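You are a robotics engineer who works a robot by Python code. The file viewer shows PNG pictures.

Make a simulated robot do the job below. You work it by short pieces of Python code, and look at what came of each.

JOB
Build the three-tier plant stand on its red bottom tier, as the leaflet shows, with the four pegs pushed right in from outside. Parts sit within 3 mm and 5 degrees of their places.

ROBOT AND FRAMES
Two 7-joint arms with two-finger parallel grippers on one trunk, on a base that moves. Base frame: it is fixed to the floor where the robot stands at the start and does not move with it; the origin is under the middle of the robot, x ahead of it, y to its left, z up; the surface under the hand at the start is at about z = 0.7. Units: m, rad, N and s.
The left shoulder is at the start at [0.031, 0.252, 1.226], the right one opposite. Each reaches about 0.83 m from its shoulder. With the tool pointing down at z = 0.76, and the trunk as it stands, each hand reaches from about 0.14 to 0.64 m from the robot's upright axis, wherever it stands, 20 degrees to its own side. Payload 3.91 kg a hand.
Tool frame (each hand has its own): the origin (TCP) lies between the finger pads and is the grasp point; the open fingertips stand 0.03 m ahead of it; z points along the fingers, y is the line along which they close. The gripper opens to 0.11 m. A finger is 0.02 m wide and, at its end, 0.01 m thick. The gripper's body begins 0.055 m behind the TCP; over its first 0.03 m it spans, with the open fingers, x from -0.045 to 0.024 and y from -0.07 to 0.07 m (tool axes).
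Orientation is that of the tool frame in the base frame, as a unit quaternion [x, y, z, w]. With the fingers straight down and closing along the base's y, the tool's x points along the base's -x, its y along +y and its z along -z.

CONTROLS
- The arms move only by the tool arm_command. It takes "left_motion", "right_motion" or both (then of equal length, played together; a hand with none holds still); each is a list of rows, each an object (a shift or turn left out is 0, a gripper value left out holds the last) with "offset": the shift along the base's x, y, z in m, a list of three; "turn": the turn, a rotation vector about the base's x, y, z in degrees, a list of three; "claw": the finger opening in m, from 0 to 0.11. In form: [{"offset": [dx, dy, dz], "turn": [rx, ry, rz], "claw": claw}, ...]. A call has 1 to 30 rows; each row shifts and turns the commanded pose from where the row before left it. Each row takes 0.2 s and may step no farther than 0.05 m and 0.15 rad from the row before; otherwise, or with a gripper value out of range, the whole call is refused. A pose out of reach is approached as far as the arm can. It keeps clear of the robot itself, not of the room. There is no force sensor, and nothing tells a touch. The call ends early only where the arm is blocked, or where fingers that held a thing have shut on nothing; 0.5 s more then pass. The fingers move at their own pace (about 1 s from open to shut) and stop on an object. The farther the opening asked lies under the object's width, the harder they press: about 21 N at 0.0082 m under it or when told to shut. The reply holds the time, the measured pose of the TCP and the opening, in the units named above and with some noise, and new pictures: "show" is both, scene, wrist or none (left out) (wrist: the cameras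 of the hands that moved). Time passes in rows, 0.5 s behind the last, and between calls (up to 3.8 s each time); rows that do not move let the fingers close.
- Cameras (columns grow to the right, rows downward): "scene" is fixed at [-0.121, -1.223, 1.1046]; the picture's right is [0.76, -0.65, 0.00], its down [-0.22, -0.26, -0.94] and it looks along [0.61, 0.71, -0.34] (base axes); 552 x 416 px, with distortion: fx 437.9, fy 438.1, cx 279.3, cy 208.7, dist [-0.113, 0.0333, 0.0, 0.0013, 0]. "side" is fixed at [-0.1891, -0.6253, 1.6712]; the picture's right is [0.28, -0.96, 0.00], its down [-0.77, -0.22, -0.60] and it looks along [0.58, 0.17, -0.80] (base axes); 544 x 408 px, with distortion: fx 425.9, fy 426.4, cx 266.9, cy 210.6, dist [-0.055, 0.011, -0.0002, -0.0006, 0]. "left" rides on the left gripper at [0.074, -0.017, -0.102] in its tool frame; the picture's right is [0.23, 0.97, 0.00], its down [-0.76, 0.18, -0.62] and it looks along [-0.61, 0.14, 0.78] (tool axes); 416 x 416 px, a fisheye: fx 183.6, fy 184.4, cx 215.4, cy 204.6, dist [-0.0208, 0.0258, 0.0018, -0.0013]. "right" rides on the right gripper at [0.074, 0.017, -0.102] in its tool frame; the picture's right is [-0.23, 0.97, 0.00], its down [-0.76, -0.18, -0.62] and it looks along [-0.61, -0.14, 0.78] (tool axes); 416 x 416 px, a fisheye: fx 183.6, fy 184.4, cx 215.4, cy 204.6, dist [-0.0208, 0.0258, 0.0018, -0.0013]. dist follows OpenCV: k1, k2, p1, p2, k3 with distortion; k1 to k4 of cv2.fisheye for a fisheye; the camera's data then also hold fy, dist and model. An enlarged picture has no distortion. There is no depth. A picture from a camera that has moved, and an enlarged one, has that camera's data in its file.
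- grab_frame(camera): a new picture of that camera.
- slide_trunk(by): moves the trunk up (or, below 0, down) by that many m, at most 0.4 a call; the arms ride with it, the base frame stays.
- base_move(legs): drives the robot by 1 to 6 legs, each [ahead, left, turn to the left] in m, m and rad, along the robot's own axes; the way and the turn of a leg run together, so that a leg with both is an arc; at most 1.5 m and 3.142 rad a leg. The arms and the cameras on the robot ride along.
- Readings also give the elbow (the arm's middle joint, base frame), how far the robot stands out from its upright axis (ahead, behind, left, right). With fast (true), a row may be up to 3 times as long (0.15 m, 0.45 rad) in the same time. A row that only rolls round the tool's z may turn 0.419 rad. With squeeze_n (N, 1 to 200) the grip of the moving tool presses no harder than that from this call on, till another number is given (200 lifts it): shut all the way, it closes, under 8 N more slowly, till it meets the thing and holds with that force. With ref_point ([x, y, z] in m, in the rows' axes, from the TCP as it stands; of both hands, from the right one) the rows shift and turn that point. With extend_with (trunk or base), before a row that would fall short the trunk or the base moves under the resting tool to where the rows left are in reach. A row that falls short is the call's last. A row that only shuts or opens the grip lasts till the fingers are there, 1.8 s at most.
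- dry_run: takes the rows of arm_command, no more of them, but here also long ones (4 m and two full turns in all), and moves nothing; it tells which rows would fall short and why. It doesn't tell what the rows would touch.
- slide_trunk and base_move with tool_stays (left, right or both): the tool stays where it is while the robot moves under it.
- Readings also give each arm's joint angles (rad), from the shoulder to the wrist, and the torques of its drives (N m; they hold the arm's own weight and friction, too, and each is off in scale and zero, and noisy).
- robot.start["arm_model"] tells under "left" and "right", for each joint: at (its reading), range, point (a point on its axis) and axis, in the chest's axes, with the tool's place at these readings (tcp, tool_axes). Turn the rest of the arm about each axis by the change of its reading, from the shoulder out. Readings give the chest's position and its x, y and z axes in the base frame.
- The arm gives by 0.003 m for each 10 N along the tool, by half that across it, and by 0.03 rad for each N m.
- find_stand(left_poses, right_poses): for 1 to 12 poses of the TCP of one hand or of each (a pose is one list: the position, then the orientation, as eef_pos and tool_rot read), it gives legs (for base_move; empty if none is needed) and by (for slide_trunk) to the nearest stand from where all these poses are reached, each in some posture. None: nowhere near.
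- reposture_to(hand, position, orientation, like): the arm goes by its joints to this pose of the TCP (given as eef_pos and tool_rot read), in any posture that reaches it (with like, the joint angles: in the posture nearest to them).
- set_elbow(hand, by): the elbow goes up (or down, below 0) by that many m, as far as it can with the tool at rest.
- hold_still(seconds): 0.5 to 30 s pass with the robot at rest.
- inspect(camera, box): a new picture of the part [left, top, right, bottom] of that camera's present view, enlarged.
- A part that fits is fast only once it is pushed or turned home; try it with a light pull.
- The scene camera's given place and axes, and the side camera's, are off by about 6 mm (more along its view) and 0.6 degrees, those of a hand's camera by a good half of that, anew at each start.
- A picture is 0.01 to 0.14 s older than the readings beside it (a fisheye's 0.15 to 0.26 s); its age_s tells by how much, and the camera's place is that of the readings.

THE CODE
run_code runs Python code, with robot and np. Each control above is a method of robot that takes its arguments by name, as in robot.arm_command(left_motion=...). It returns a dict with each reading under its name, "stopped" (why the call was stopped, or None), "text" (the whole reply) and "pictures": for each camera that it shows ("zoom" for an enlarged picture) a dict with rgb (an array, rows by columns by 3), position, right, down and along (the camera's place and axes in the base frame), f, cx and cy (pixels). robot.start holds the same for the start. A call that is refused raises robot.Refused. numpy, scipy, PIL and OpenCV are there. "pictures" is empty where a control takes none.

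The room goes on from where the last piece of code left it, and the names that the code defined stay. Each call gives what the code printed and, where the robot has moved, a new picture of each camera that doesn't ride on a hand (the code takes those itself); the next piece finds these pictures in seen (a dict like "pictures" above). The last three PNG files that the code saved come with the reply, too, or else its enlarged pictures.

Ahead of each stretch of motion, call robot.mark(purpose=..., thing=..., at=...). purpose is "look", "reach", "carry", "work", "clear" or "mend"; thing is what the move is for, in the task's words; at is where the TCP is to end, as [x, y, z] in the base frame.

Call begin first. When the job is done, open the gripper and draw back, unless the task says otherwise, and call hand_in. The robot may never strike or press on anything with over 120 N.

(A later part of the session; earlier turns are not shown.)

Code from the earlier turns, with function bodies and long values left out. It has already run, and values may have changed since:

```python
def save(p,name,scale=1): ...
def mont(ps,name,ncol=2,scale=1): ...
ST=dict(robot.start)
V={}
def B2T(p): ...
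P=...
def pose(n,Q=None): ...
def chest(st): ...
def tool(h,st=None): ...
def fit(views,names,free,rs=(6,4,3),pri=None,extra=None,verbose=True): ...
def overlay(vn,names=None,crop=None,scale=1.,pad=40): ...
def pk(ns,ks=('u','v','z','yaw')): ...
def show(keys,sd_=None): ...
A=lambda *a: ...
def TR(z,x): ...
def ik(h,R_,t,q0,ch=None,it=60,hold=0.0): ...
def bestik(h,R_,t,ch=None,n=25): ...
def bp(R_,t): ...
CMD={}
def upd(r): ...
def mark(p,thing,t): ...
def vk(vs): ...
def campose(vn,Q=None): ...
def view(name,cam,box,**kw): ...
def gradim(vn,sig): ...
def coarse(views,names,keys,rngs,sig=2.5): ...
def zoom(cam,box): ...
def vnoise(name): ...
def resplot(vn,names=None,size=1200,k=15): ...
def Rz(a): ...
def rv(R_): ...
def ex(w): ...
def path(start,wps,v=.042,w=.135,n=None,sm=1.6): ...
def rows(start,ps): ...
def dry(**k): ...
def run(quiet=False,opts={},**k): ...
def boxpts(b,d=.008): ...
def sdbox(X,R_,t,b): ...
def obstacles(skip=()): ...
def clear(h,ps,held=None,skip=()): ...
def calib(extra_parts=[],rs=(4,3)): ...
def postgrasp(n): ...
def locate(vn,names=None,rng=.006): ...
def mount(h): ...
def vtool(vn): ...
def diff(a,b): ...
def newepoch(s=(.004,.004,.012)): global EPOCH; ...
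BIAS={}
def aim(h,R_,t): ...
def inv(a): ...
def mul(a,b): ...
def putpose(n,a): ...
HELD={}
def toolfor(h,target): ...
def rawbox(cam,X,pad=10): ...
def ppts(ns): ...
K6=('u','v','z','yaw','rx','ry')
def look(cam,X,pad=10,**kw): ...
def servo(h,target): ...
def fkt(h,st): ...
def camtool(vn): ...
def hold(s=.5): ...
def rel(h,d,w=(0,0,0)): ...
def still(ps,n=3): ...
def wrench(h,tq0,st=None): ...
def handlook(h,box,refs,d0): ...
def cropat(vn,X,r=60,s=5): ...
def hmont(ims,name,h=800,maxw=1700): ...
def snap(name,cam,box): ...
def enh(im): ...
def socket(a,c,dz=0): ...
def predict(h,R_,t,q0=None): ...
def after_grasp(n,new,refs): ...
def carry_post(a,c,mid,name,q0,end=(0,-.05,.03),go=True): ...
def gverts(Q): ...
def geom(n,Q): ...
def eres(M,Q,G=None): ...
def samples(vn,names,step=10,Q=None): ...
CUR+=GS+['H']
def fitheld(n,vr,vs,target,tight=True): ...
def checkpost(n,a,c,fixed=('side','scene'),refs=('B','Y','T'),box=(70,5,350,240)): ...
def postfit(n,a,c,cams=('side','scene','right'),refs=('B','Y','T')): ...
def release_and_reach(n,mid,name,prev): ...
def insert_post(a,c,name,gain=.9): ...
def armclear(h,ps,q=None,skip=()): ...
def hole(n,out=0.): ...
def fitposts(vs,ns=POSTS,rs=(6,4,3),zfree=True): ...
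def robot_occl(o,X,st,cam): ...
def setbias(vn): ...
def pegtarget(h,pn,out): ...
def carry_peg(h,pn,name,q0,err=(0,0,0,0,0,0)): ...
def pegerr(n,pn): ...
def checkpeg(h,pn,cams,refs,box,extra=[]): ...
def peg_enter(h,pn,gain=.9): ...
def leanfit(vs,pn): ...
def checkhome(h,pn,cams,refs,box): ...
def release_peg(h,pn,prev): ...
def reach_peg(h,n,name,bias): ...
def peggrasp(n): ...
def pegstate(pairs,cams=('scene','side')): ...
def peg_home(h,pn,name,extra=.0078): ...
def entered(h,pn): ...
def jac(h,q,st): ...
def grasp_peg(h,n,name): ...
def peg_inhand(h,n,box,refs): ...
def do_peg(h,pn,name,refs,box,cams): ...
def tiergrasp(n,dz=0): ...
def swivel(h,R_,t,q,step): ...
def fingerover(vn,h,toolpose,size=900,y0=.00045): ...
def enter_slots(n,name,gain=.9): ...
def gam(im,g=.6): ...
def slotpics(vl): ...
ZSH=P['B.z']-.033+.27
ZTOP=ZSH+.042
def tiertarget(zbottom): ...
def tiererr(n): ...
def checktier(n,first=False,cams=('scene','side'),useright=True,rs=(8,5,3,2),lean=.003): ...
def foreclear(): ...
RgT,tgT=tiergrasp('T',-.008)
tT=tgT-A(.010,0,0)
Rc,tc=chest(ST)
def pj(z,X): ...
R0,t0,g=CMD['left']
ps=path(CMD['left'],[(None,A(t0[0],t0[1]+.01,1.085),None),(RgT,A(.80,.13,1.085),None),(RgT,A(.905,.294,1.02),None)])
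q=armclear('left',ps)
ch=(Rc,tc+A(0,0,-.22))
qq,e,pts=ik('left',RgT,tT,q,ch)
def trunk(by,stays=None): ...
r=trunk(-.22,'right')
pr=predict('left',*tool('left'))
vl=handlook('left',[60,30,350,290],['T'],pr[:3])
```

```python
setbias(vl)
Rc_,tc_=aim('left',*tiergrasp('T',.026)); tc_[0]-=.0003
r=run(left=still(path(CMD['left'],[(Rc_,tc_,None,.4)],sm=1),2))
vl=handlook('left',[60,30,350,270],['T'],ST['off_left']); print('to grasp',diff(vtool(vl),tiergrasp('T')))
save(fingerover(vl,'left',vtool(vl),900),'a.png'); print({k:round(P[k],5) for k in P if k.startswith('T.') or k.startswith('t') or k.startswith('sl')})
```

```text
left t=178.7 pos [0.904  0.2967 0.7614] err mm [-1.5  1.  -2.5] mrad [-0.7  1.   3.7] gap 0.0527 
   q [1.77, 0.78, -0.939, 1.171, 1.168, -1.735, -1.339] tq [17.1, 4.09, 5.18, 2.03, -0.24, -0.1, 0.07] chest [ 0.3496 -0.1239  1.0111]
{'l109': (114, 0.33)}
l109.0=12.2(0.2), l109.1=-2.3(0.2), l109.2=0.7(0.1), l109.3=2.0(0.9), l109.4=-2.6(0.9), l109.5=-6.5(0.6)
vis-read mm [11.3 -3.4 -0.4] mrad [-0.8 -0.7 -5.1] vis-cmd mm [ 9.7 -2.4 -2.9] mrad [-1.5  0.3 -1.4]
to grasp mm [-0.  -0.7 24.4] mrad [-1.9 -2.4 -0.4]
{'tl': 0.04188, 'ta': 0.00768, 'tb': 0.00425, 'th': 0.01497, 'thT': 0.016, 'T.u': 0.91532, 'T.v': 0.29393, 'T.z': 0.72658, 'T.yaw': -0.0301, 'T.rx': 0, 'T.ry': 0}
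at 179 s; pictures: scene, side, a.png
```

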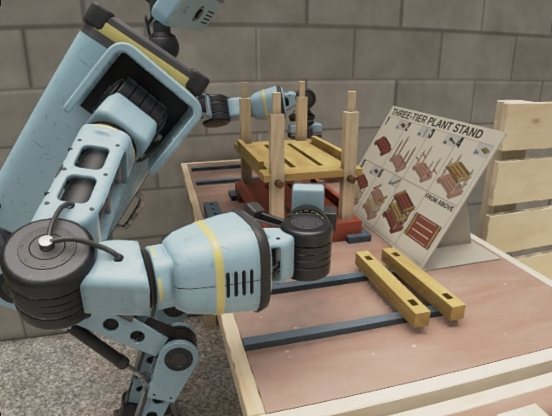

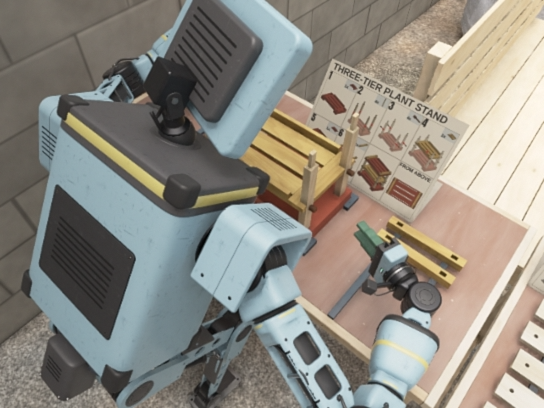

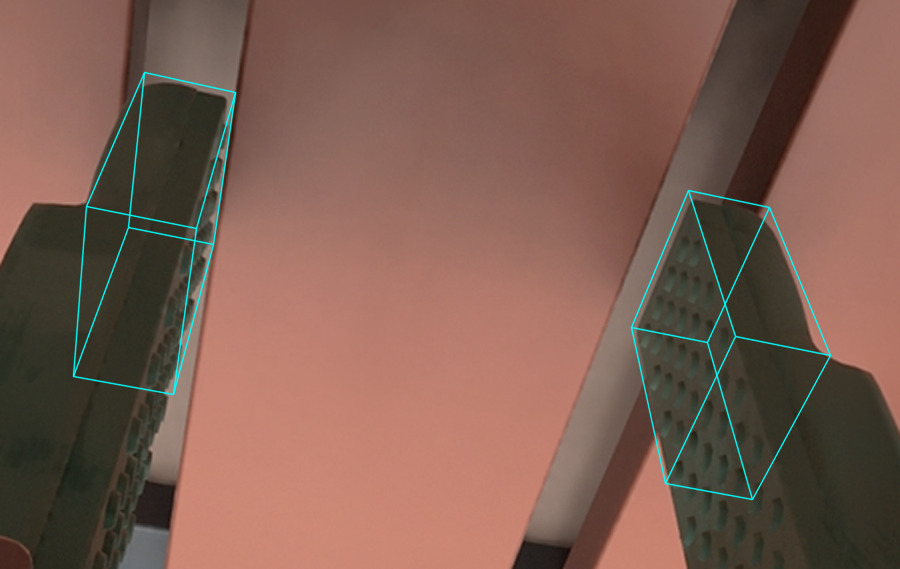

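```python
setbias(vl); h='left'
R0,t0,g=CMD[h]; e0=tool(h)[1]-CMD[h][1]; tq=list(ST[h+'_joint torques'])
t1=t0+A(-.0002,.0004,-.0124)
r=run(left=path(CMD[h],[(None,t1,None,.09)],sm=.6)); de=tool(h)[1]-CMD[h][1]-e0; print('lag',de*1000,wrench(h,tq))
if de[2]<.003:
    r=run(left=still(path(CMD[h],[(None,t1+A(0,0,-.010),None,.12)],sm=.6),1)); de=tool(h)[1]-CMD[h][1]-e0; print('lag',de*1000,wrench(h,tq))
vl=handlook('left',[60,30,350,270],['T'],ST['off_left']); print('to grasp',diff(vtool(vl),tiergrasp('T')))
save(fingerover(vl,'left',vtool(vl),900),'a.png')
```

```text
left t=179.7 pos [0.9046 0.2953 0.7575] err mm [-0.8 -0.8  6. ] mrad [-1.8 -0.7  3.7] gap 0.0522 
   q [1.765, 0.775, -0.939, 1.161, 1.162, -1.726, -1.344] tq [9.78, 1.78, 1.26, 0.01, -0.14, -0.25, 0.03] chest [ 0.3492 -0.1228  1.0104]
lag [ 0.7482 -1.7998  8.5   ] (array([  6.6,  -0.5, -13.7]), array([ 0.03,  1.42, -0.04]))
{'l110': (113, 0.38)}
l110.0=12.3(0.1), l110.1=-2.7(0.2), l110.2=-0.0(0.1), l110.3=-0.3(0.8), l110.4=-2.5(0.8), l110.5=-7.5(0.6)
vis-read mm [11.2 -2.4 -0.7] mrad [ 0.3 -1.8 -6.2] vis-cmd mm [10.4 -3.2  5.3] mrad [-1.6 -2.4 -2.5]
to grasp mm [ 0.5 -1.1 20.2] mrad [-2.  -5.1 -1.5]
at 180 s; pictures: scene, side, a.png
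```

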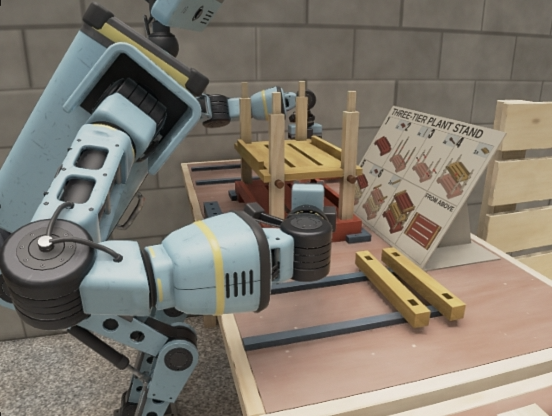

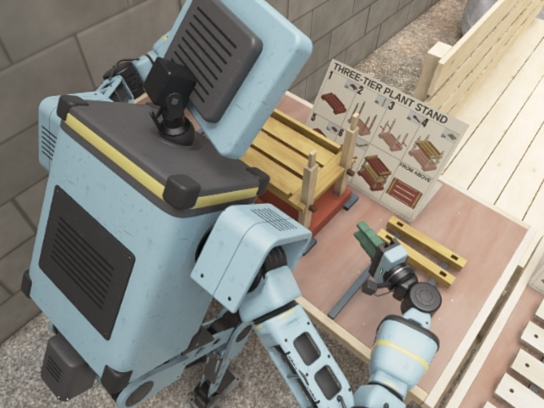

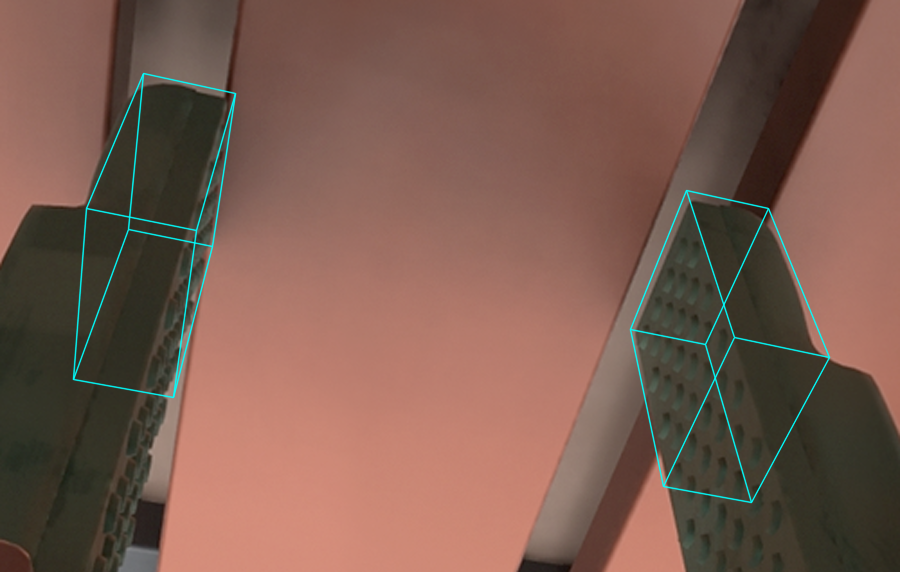

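```python
R_,t=vtool(vl); ims=[gam(zoom('left',rawbox('left',tool('left')[1]+R_@A(0.008,s*.031,.028),17))['rgb']) for s in(-1,1)]
mont(ims,'a.png',scale=2)
print(geom('T',P)[1])
```

```text
[[-0.1098 -0.0984 -0.1279  0.1279  0.      0.018 ]
 [ 0.0984  0.1098 -0.1279  0.1279  0.      0.018 ]
 [-0.1098  0.1098 -0.1841  0.1841 -0.015   0.    ]]
at 180 s; pictures: a.png
```

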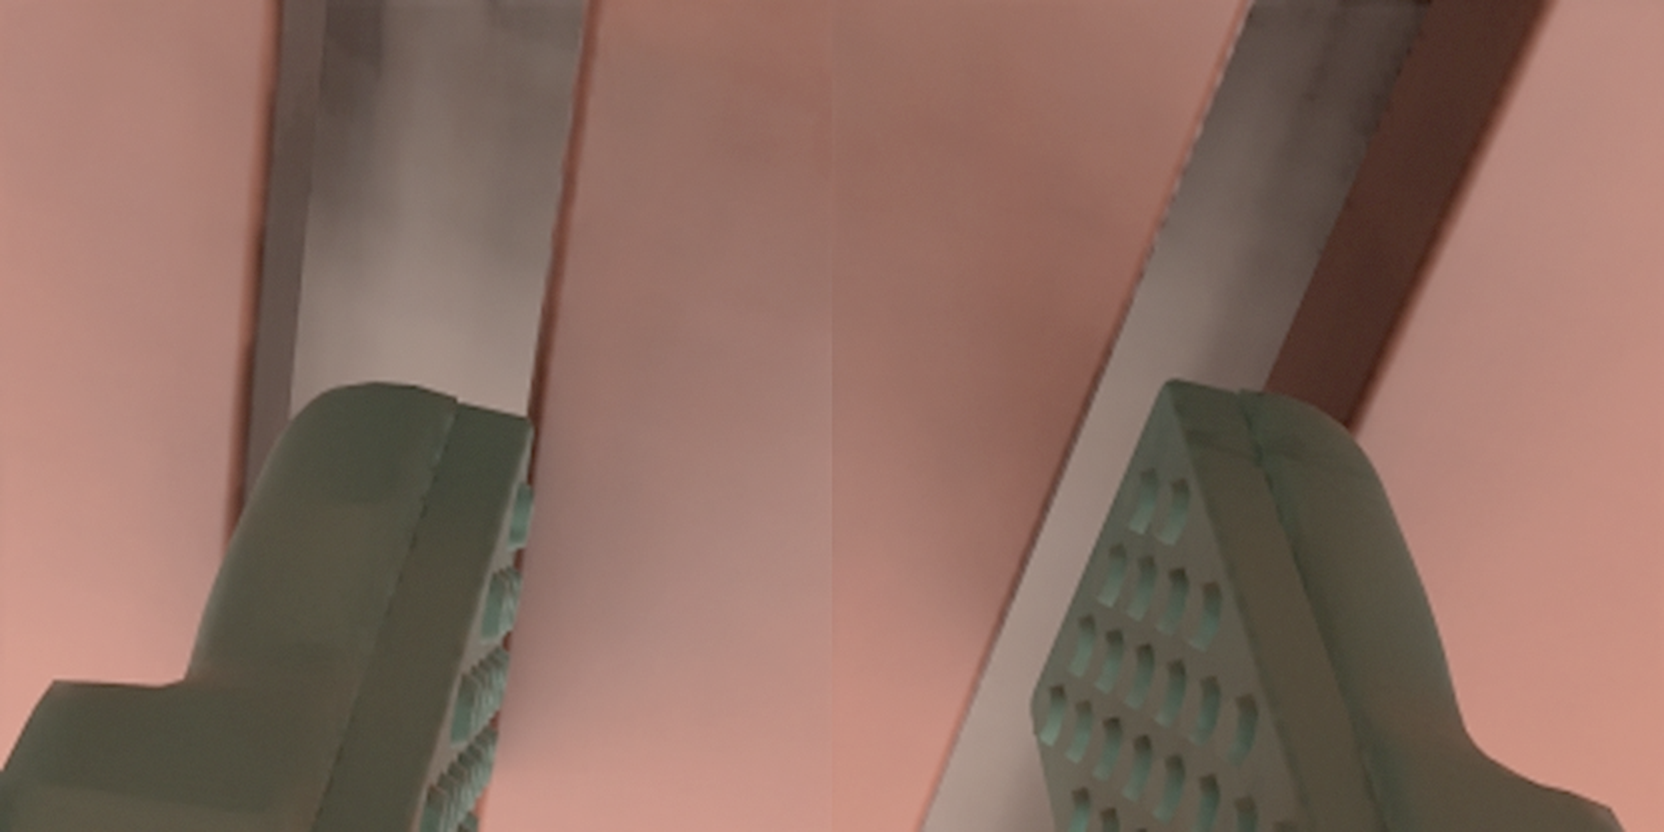

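```python
R0,t0,g=CMD[h]; R1=Rz(.001)@R0
ps=[(R0,t0+A(-.0003,0,.005),g),(R1,t0+A(-.0013,0,.009),g),(R1,t0+A(-.0013,0,.009),g),(R1,t0+A(-.0013,0,.007),g),(R1,t0+A(-.0013,0,.005),g),(R1,t0+A(-.0013,0,.0025),g),(R1,t0+A(-.0013,0,0),g)]
r=run(left=ps); de=tool(h)[1]-CMD[h][1]-e0; print('lag',de*1000,wrench(h,tq))
if de[2]<.004:
    r=run(left=still(path(CMD[h],[(None,CMD[h][1]+A(0,0,-.010),None,.12)],sm=.6),1)); de=tool(h)[1]-CMD[h][1]-e0; print('lag',de*1000,wrench(h,tq))
vl=handlook('left',[60,30,350,270],['T'],ST['off_left']); print('to grasp',diff(vtool(vl),tiergrasp('T')))
save(fingerover(vl,'left',vtool(vl),900),'a.png')
```

```text
left t=181.4 pos [0.9016 0.2959 0.7499] err mm [-2.5 -0.1 -1.6] mrad [-1.2 -3.4  5.4] gap 0.0528 
   q [1.745, 0.782, -0.935, 1.175, 1.161, -1.714, -1.337] tq [16.92, 3.61, 4.99, 1.72, -0.25, -0.29, -0.02] chest [ 0.3501 -0.1242  1.0118]
lag [-0.9324 -1.1025  0.9   ] (array([ 3.4,  0.3, -0.2]), array([ 0.01,  0.83, -0.09]))
left t=182.4 pos [0.9036 0.2968 0.7405] err mm [-0.4  0.7 -1. ] mrad [-0.7  1.   2.7] gap 0.0528 
   q [1.733, 0.777, -0.939, 1.162, 1.155, -1.696, -1.344] tq [16.91, 3.58, 5.1, 1.57, -0.35, -0.19, 0.06] chest [ 0.35   -0.1241  1.0118]
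lag [ 1.1008 -0.2563  1.5   ] (array([ 4.5,  0.5, -0.5]), array([ 0.03,  0.91, -0.01]))
{'l111': (82, 0.32)}
l111.0=12.9(0.1), l111.1=3.5(0.2), l111.2=2.8(0.0), l111.3=-2.5(1.0), l111.4=-1.0(0.7), l111.5=-5.7(0.8)
vis-read mm [11.   2.9 -0.4] mrad [-2.   0.3 -5.7] vis-cmd mm [10.6  3.6 -1.4] mrad [-2.7  1.3 -3. ]
to grasp mm [-0.7  5.8  3.5] mrad [-3.1 -1.3 -1. ]
at 182 s; pictures: scene, side, a.png
```

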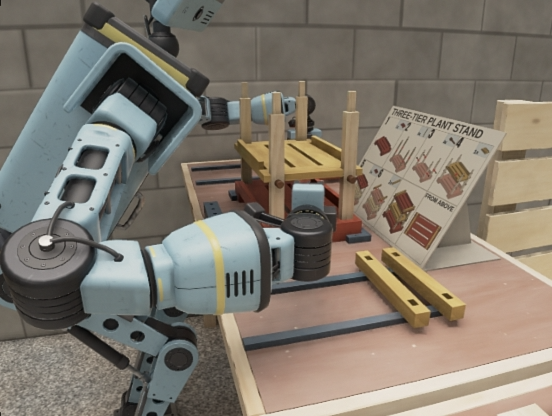

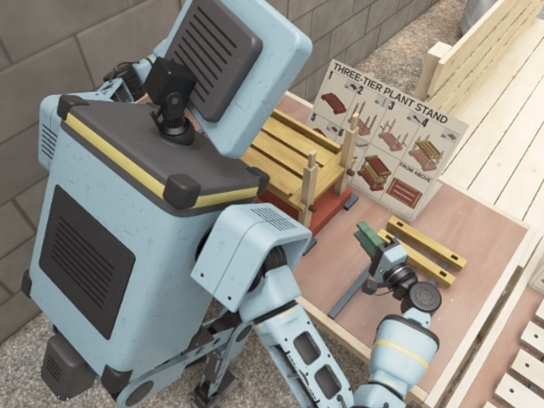

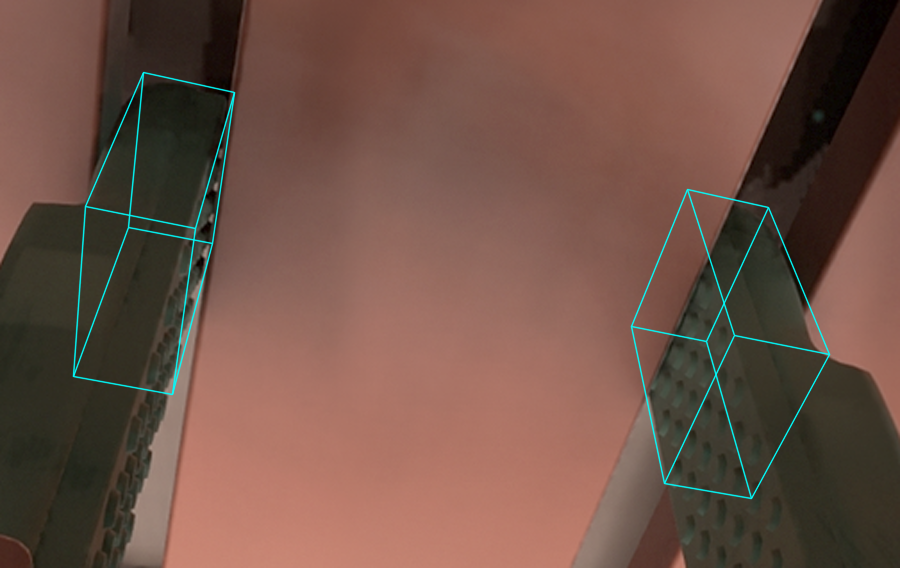

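```python
R0,t0,g=CMD[h]
r=run(left=[(R0,t0+A(0,0,-.001),g),(R0,t0+A(0,0,-.001),0.)]); print(wrench(h,tq))
vl=look('left',[40,10,380,330])
for k in range(6): P['%s.%d'%(vl,k)]=P['l110.%d'%k]
sd_=fit([vl],['T'],vk([vl]),rs=(14,10,6,4,3),pri={k:(P[k],.002 if k[-1] in '012' else .005) for k in vk([vl])}); show(vk([vl]),sd_)
print('vis-read',diff(vtool(vl),tool(h)),'to grasp',diff(vtool(vl),tiergrasp('T')))
save(overlay(vl,['T'],crop=True,scale=1300),'a.png')
```

```text
left t=183.1 pos [0.9037 0.2968 0.7403] err mm [-0.3  0.8 -0.2] mrad [-1.8 -0.7  2.7] gap 0.0518 
   q [1.731, 0.777, -0.939, 1.162, 1.154, -1.695, -1.344] tq [16.21, 3.33, 4.23, 1.19, -0.18, -0.16, 0.06] chest [ 0.3499 -0.1242  1.0119]
(array([ 6. ,  0.5, -2.8]), array([-0.12,  1.22, -0.01]))
{'l112': (89, 0.35)}
l112.0=13.0(0.1), l112.1=-2.6(0.2), l112.2=1.4(0.0), l112.3=-2.7(0.9), l112.4=-0.5(0.6), l112.5=-5.8(0.8)
vis-read mm [11.  -3.2 -1.8] mrad [-1.1  1.5 -5.4] to grasp mm [-0.6 -0.3  1.9] mrad [-3.3 -1.8 -0.8]
at 183 s; pictures: scene, side, a.png
```

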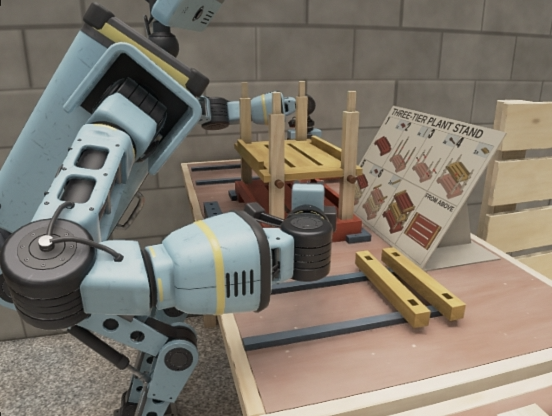

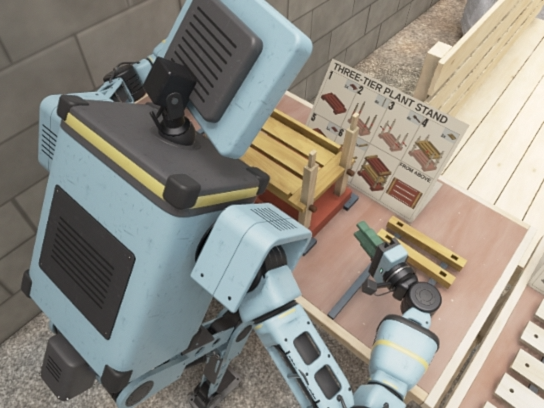

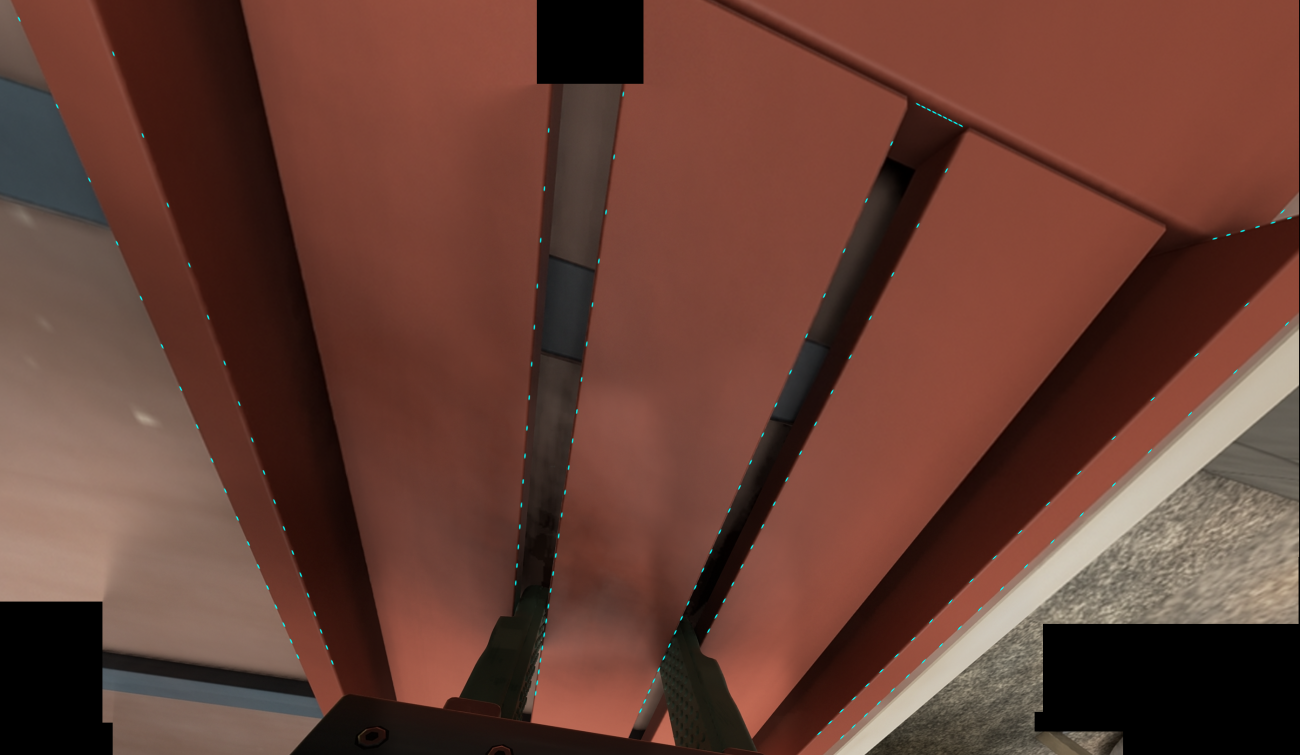

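```python
setbias(vl); ST['rot_left']=vtool(vl)[0]@tool(h)[0].T
putpose('Tm',pose('T')); HELD['left']=('Tm',*mul(inv(vtool(vl)),pose('T'))); CUR.remove('T'); vl_grasp=vl
mark('carry','red top tier',A(P['B.u'],P['B.v'],ZSH+.027)-A(.006,-.002,0))
R0,t0,g=CMD[h]; Rg=servo(h,tiertarget(ZTOP))[0]
ps=path(CMD[h],[(None,t0+A(0,0,.02),None,.2),(Rg,A(.82,.294,.89),None,.7)],sm=2)
print(clear(h,ps,HELD[h]))
r=run(left=ps)
v2=look('left',[40,10,380,330])
def inhand(v2,n):
    h=V[v2]['cam']; putpose(n,mul(vtool(v2),HELD[h][1:])); old=pose(n)
    fit([v2],[n],pk([n],K6),rs=(14,10,6,4,3),pri={k:(P[k],.002 if k[-2:] in('.u','.v','.z') else .01) for k in pk([n],K6)}); print('in-hand change',diff(pose(n),old))
    return (n,*mul(inv(vtool(v2)),pose(n)))
hh=inhand(v2,'Tm'); save(overlay(v2,['Tm'],crop=True,scale=1000),'a.png')
```

```text
fing-table 13@0, held-table 15@0 /10 rows
left t=185.6 pos [0.8196 0.2955 0.8864] err mm [-0.4  1.5 -3.6] mrad [-0.1 -1.7  5.6] gap 0.0518 
   q [2.023, 1.065, -1.1, 1.599, 1.491, -1.887, -1.079] tq [16.3, 1.21, 8.41, -0.54, -0.39, -0.22, -0.01] chest [ 0.3491 -0.1228  1.013 ]
Traceback (most recent call last):
  File "code98", line 13, in <module>
    hh=inhand(v2,'Tm'); save(overlay(v2,['Tm'],crop=True,scale=1000),'a.png')
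  File "code98", line 11, in inhand
    fit([v2],[n],pk([n],K6),rs=(14,10,6,4,3),pri={k:(P[k],.002 if k[-2:] in('.u','.v','.z') else .01) for k in pk([n],K6)}); print('in-hand change',diff(pose(n),old))
    ~~~^^^^^^^^^^^^^^^^^^^^^^^^^^^^^^^^^^^^^^^^^^^^^^^^^^^^^^^^^^^^^^^^^^^^^^^^^^^^^^^^^^^^^^^^^^^^^^^^^^^^^^^^^^^^^^^^^^^^
  File "code9", line 131, in fit
    e0,p0=f(x,G)
          ~^^^^^
  File "code9", line 128, in f
    return np.concatenate(eres(M,Q,G)),np.r_[[(Q[k]-m_)/s for k,(m_,s) in pri.items()],extra(Q) if extra else []]
           ~~~~~~~~~~~~~~^^^^^^^^^^^^^
ValueError: need at least one array to concatenate
at 186 s; pictures: scene, side, 1295_zoom.png, 1296_zoom.png, 1297_zoom.png
```

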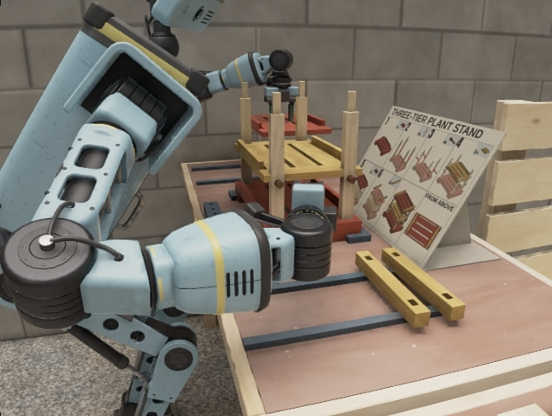

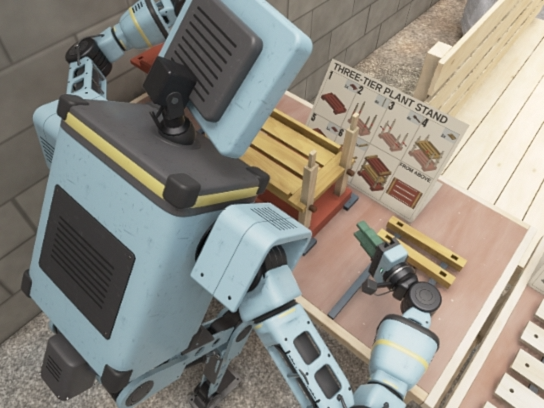

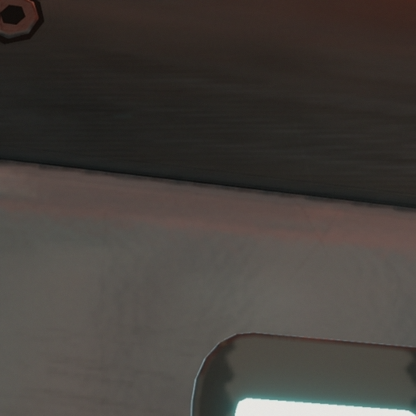

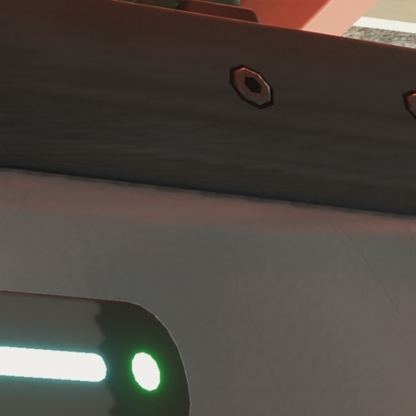

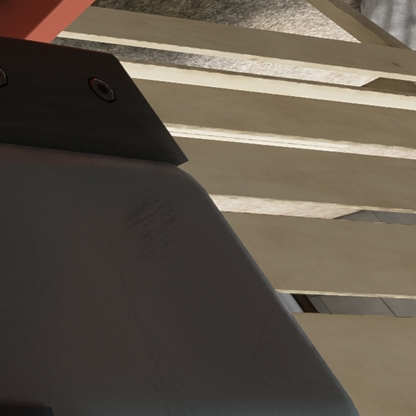

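```python
CUR.append('Tm'); V[v2]['parts']=list(CUR)
hh=inhand(v2,'Tm'); save(overlay(v2,['Tm'],crop=True,scale=1000),'a.png'); print(B2T(ST['left_elbow']))
```

```text
{'l113': (93, 0.69)}
in-hand change mm [-0.3  0.6  0.2] mrad [-2.9 -0.8 -4.5]
[0.5455 0.4067 0.9831]
at 186 s; pictures: a.png
```

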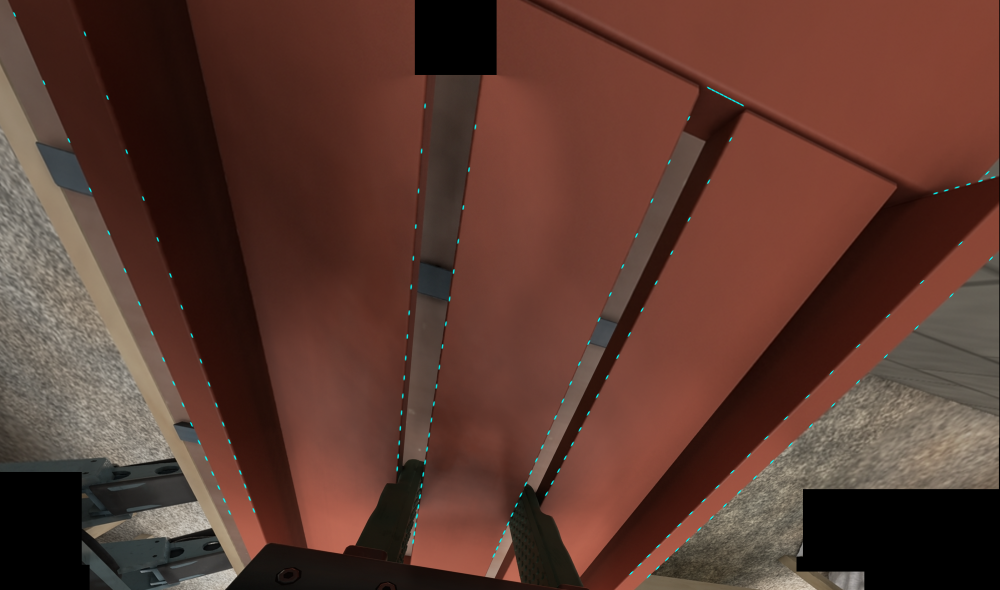

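```python
r=trunk(.18,'right'); print(B2T(ST['left_elbow']))
BIAS['left']=(ex(A(0,0,-.002)),A(.0055,-.001,-.003))
Rg,tg=servo(h,tiertarget(ZTOP+.012)); print(tg,CMD[h][1])
ps=path(CMD[h],[(Rg,A(.80,.27,tg[2]+.018),None,.7),(Rg,tg+A(0,.0,.018),None,.8),(Rg,tg,None,.15)],sm=2)
print(clear(h,ps,HELD[h],skip=('Tm',))); q=armclear(h,ps,skip=('Tm',)); print(dry(left=ps))
```

```text
left mm [ -1.3   0.5 181. ] mrad [0. 0. 0.] [0.8183 0.296  1.0674] [1.66, 0.902, -0.852, 1.435, 1.297, -2.009, -1.176] 0.0518
right mm [ 0.3 -0.5 -2.2] mrad [0. 0. 0.] [ 0.6545 -0.4604  0.848 ] [0.113, 0.86, -0.045, 1.571, 2.538, -1.201, -0.319] 0.0266
188.9 (array([[ 0.9258, -0.005 ,  0.3781],
       [ 0.0045,  0.9999,  0.0022],
       [-0.378 , -0.0003,  0.9258]]), array([ 0.3099, -0.1228,  1.1883])) [-0.439, 0.075] [0.1985, -0.2297, -0.43]
[0.5473 0.375  1.1347]
[ 0.7236 -0.1337  1.0658] [0.8187 0.2945 1.071 ]
held-PNR 15@18, held-PFL 15@18, held-PNL 15@18, held-PFR 15@18 /19 rows
  q end [ 1.82  0.13 -1.17  1.64  1.44 -1.95 -0.13] min [ 1.69  0.13 -1.17  1.45  1.33 -2.01 -1.16] max [ 1.84  0.92 -0.89  1.79  1.51 -1.95 -0.13] elbow [0.66 0.15 1.14] 
every row is in reach
at 189 s; pictures: scene, side
```

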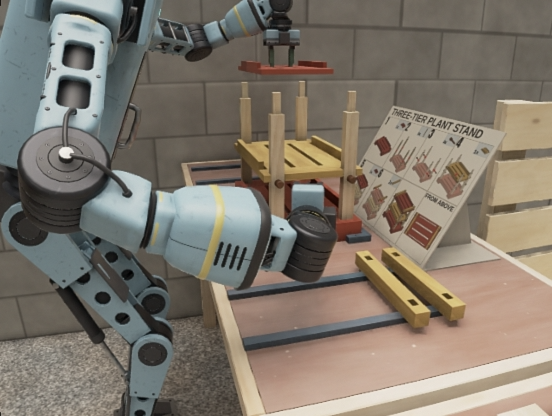

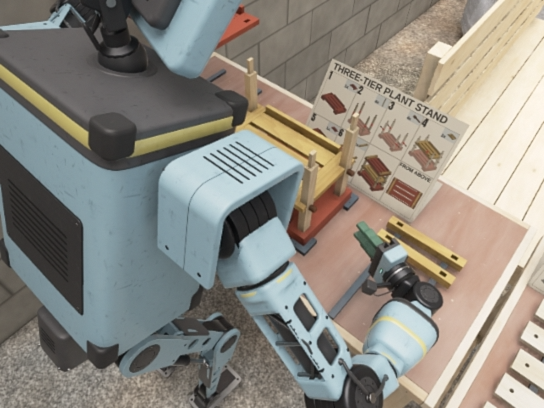

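```python
b=tool(h); upd(robot.set_elbow(hand='left',by=.13)); print(diff(tool(h),b),B2T(ST['left_elbow']),ST['left_joint angles'],ST['left_finger_gap'])
print(clear(h,ps,HELD[h],skip=('Tm',))); q=armclear(h,ps,skip=('Tm',)); d_=dry(left=ps); print(d_)
assert 'every row' in d_ and np.linalg.norm(tool(h)[1]-b[1])<.005
r=run(left=still(ps,2))
ST['off_left']=A(.0063,-.0018,-.0007); ST['rot_left']=Rz(-.006)
vs,e=checktier('Tm',first=True)
```

```text
mm [ 1.2 -2.1 -0.2] mrad [0. 0. 0.] [0.5229 0.3881 1.263 ] [2.41, 0.96, -2.033, 1.429, 1.833, -1.525, -1.178] 0.0518
held-PNR 15@18, held-PFL 15@18, held-PNL 15@18, held-PFR 15@18 /19 rows
  q end [ 2.39  0.17 -1.87  1.65  1.99 -1.33 -0.22] min [ 2.39  0.17 -2.03  1.46  1.84 -1.54 -1.16] max [ 2.46  0.97 -1.86  1.8   2.01 -1.33 -0.22] elbow [0.63 0.16 1.32] 
every row is in reach
left t=196.1 pos [ 0.7241 -0.1332  1.0632] err mm [ 0.5  0.6 -2.6] mrad [ 2.8 -2.5  6.4] gap 0.0518 
   q [2.41, 0.161, -1.887, 1.646, 2.007, -1.321, -0.223] tq [19.09, 3.03, 7.68, -4.97, -0.32, -0.09, 0.08] chest [ 0.3109 -0.1237  1.1883]
(np.float64(2438.478473815555), (np.float64(-1.734723475976807e-18), np.float64(0.0014999999999999979), np.float64(-1.734723475976807e-18), 0))
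{'sc114': (392, 0.35), 'sd115': (244, 0.29), 'r116': (309, 0.33)}
sd [0.11, 0.12, 0.09, 0.71, 0.55, 0.7]
   PFL mm [0.1 0.3 0.4] mrad [-0.2  0.6  0. ]
   PNL mm [0.2 0.3 0.4] mrad [-0.5  0.1  0. ]
   PFR mm [ 0.2 -0.4  0.3] mrad [-0.7 -0.6  1.7]
   PNR mm [-0.3 -0.   0.4] mrad [-0.8 -1.5 -5. ]
Tm vs B mm [ 2.2  1.4 53.6] mrad [ 2.  -0.1 -2.4] 
   per post (du,dv,height over shoulder) {'PFL': [2.3, 0.9, 53.9], 'PNL': [2.4, 1.2, 53.9], 'PFR': [1.8, 1.4, 53.2], 'PNR': [2.5, 1.5, 53.2]}
vis-cmd mm [ 7.7  0.4 -3.4] mrad [ 2.  -0.1 -4.4] vis-read mm [ 7.2 -0.1 -0.9] mrad [ -0.8   2.5 -10.8] elbow [0.6326 0.1532 1.317 ]
at 196 s; pictures: scene, side, a.png, b.png
```

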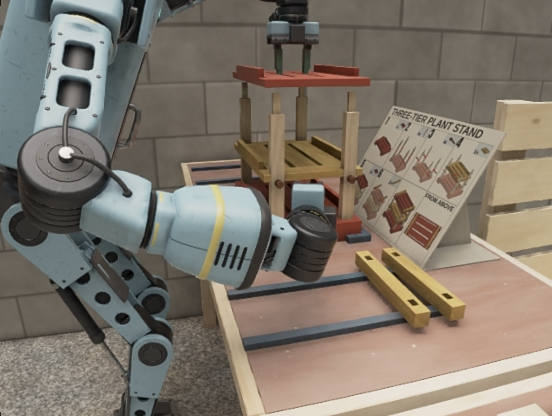

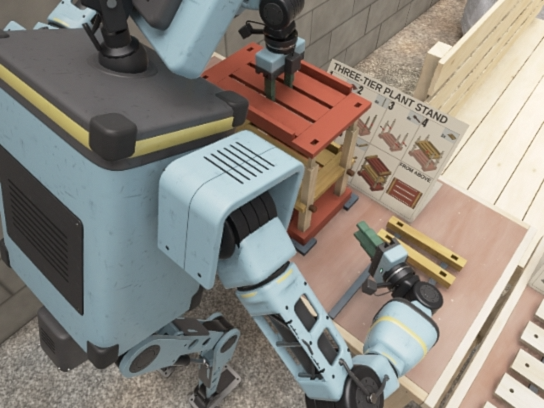

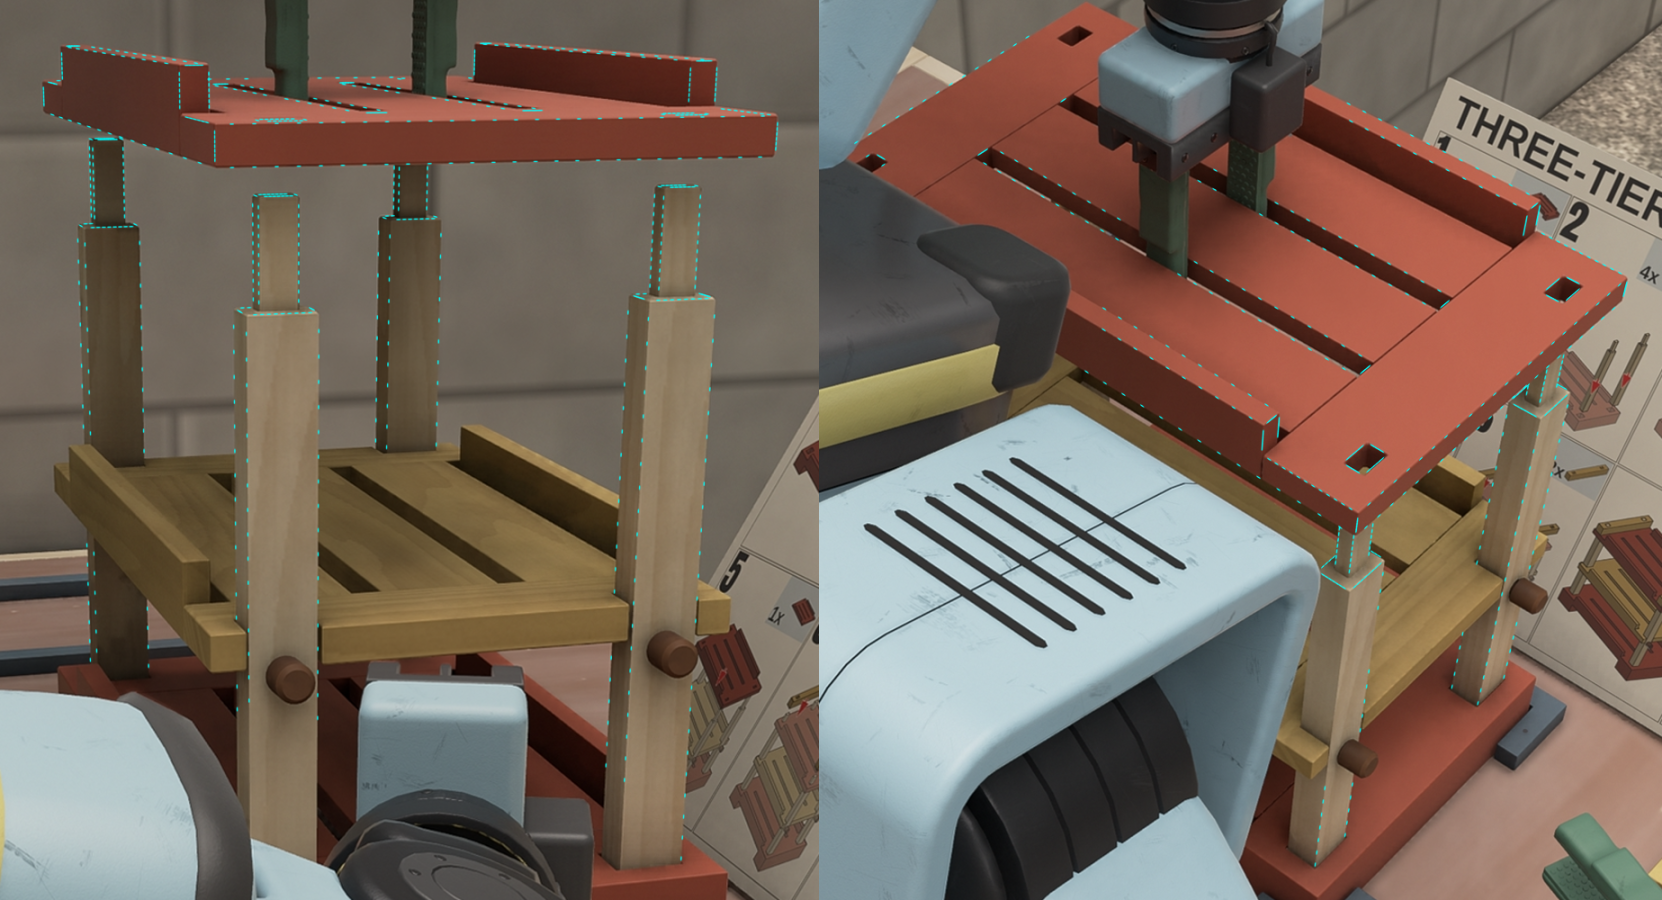

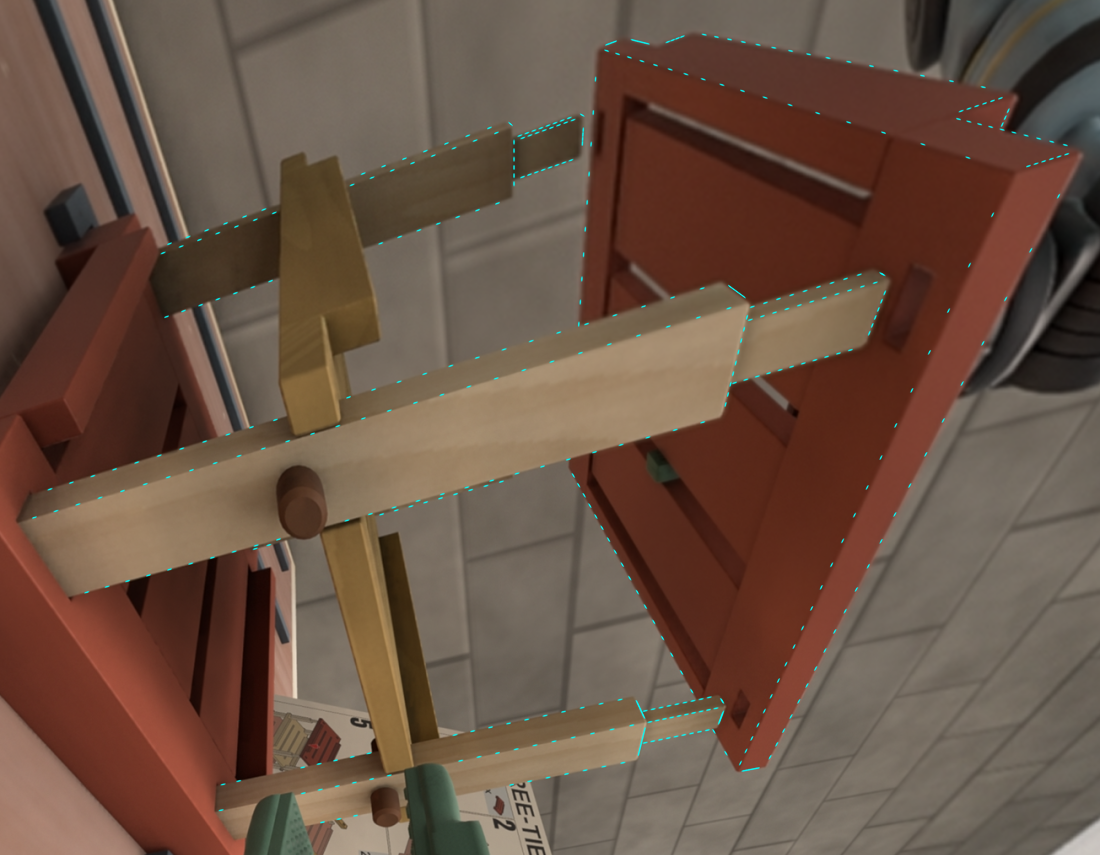

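```python
Rt_,tt_=tiertarget(ZTOP+.003); tt_=tt_+A(0,.0003,0)
Rg,tg=servo(h,(Rt_,tt_)); print(tg-CMD[h][1])
r=run(left=still(path(CMD[h],[(Rg,tg+A(0,0,.004),None,.08),(Rg,tg,None,.05)],sm=.6),1))
vs,e=checktier('Tm')
```

```text
[-0.0022 -0.0011 -0.0086]
left t=197.4 pos [ 0.7227 -0.1355  1.0535] err mm [ 1.3 -0.7 -3.7] mrad [ 4.7 -2.6  4. ] gap 0.0518 
   q [2.396, 0.155, -1.894, 1.658, 1.991, -1.306, -0.208] tq [18.56, 2.03, 7.28, -4.87, -0.24, -0.14, 0.02] chest [ 0.3109 -0.1237  1.1883]
{'sc117': (383, 0.41), 'sd118': (228, 0.39), 'r119': (296, 0.33)}
sd [0.11, 0.14, 0.08, 0.78, 0.57, 0.76]
   PFL mm [0.1 0.3 0.4] mrad [-0.1  0.8  0. ]
   PNL mm [0.2 0.3 0.4] mrad [-0.1  0.9  0. ]
   PFR mm [ 0.2 -0.3  0.3] mrad [-2.6  0.6  1.7]
   PNR mm [-0.3 -0.   0.4] mrad [-2.5  0.1 -5. ]
Tm vs B mm [-0.9 -1.2 44.4] mrad [ 2.6 -0.8 -0.8] 
   per post (du,dv,height over shoulder) {'PFL': [-1.1, -1.5, 44.9], 'PNL': [-1.2, -1.4, 44.8], 'PFR': [-1.3, -1.7, 44.0], 'PNR': [-0.7, -1.8, 43.9]}
vis-cmd mm [ 6.8 -1.1 -4.1] mrad [ 4.5 -0.9 -5.2] vis-read mm [ 5.5 -0.4 -0.3] mrad [-0.2  1.8 -9.2] elbow [0.6338 0.1525 1.3145]
at 197 s; pictures: scene, side, a.png, b.png
```

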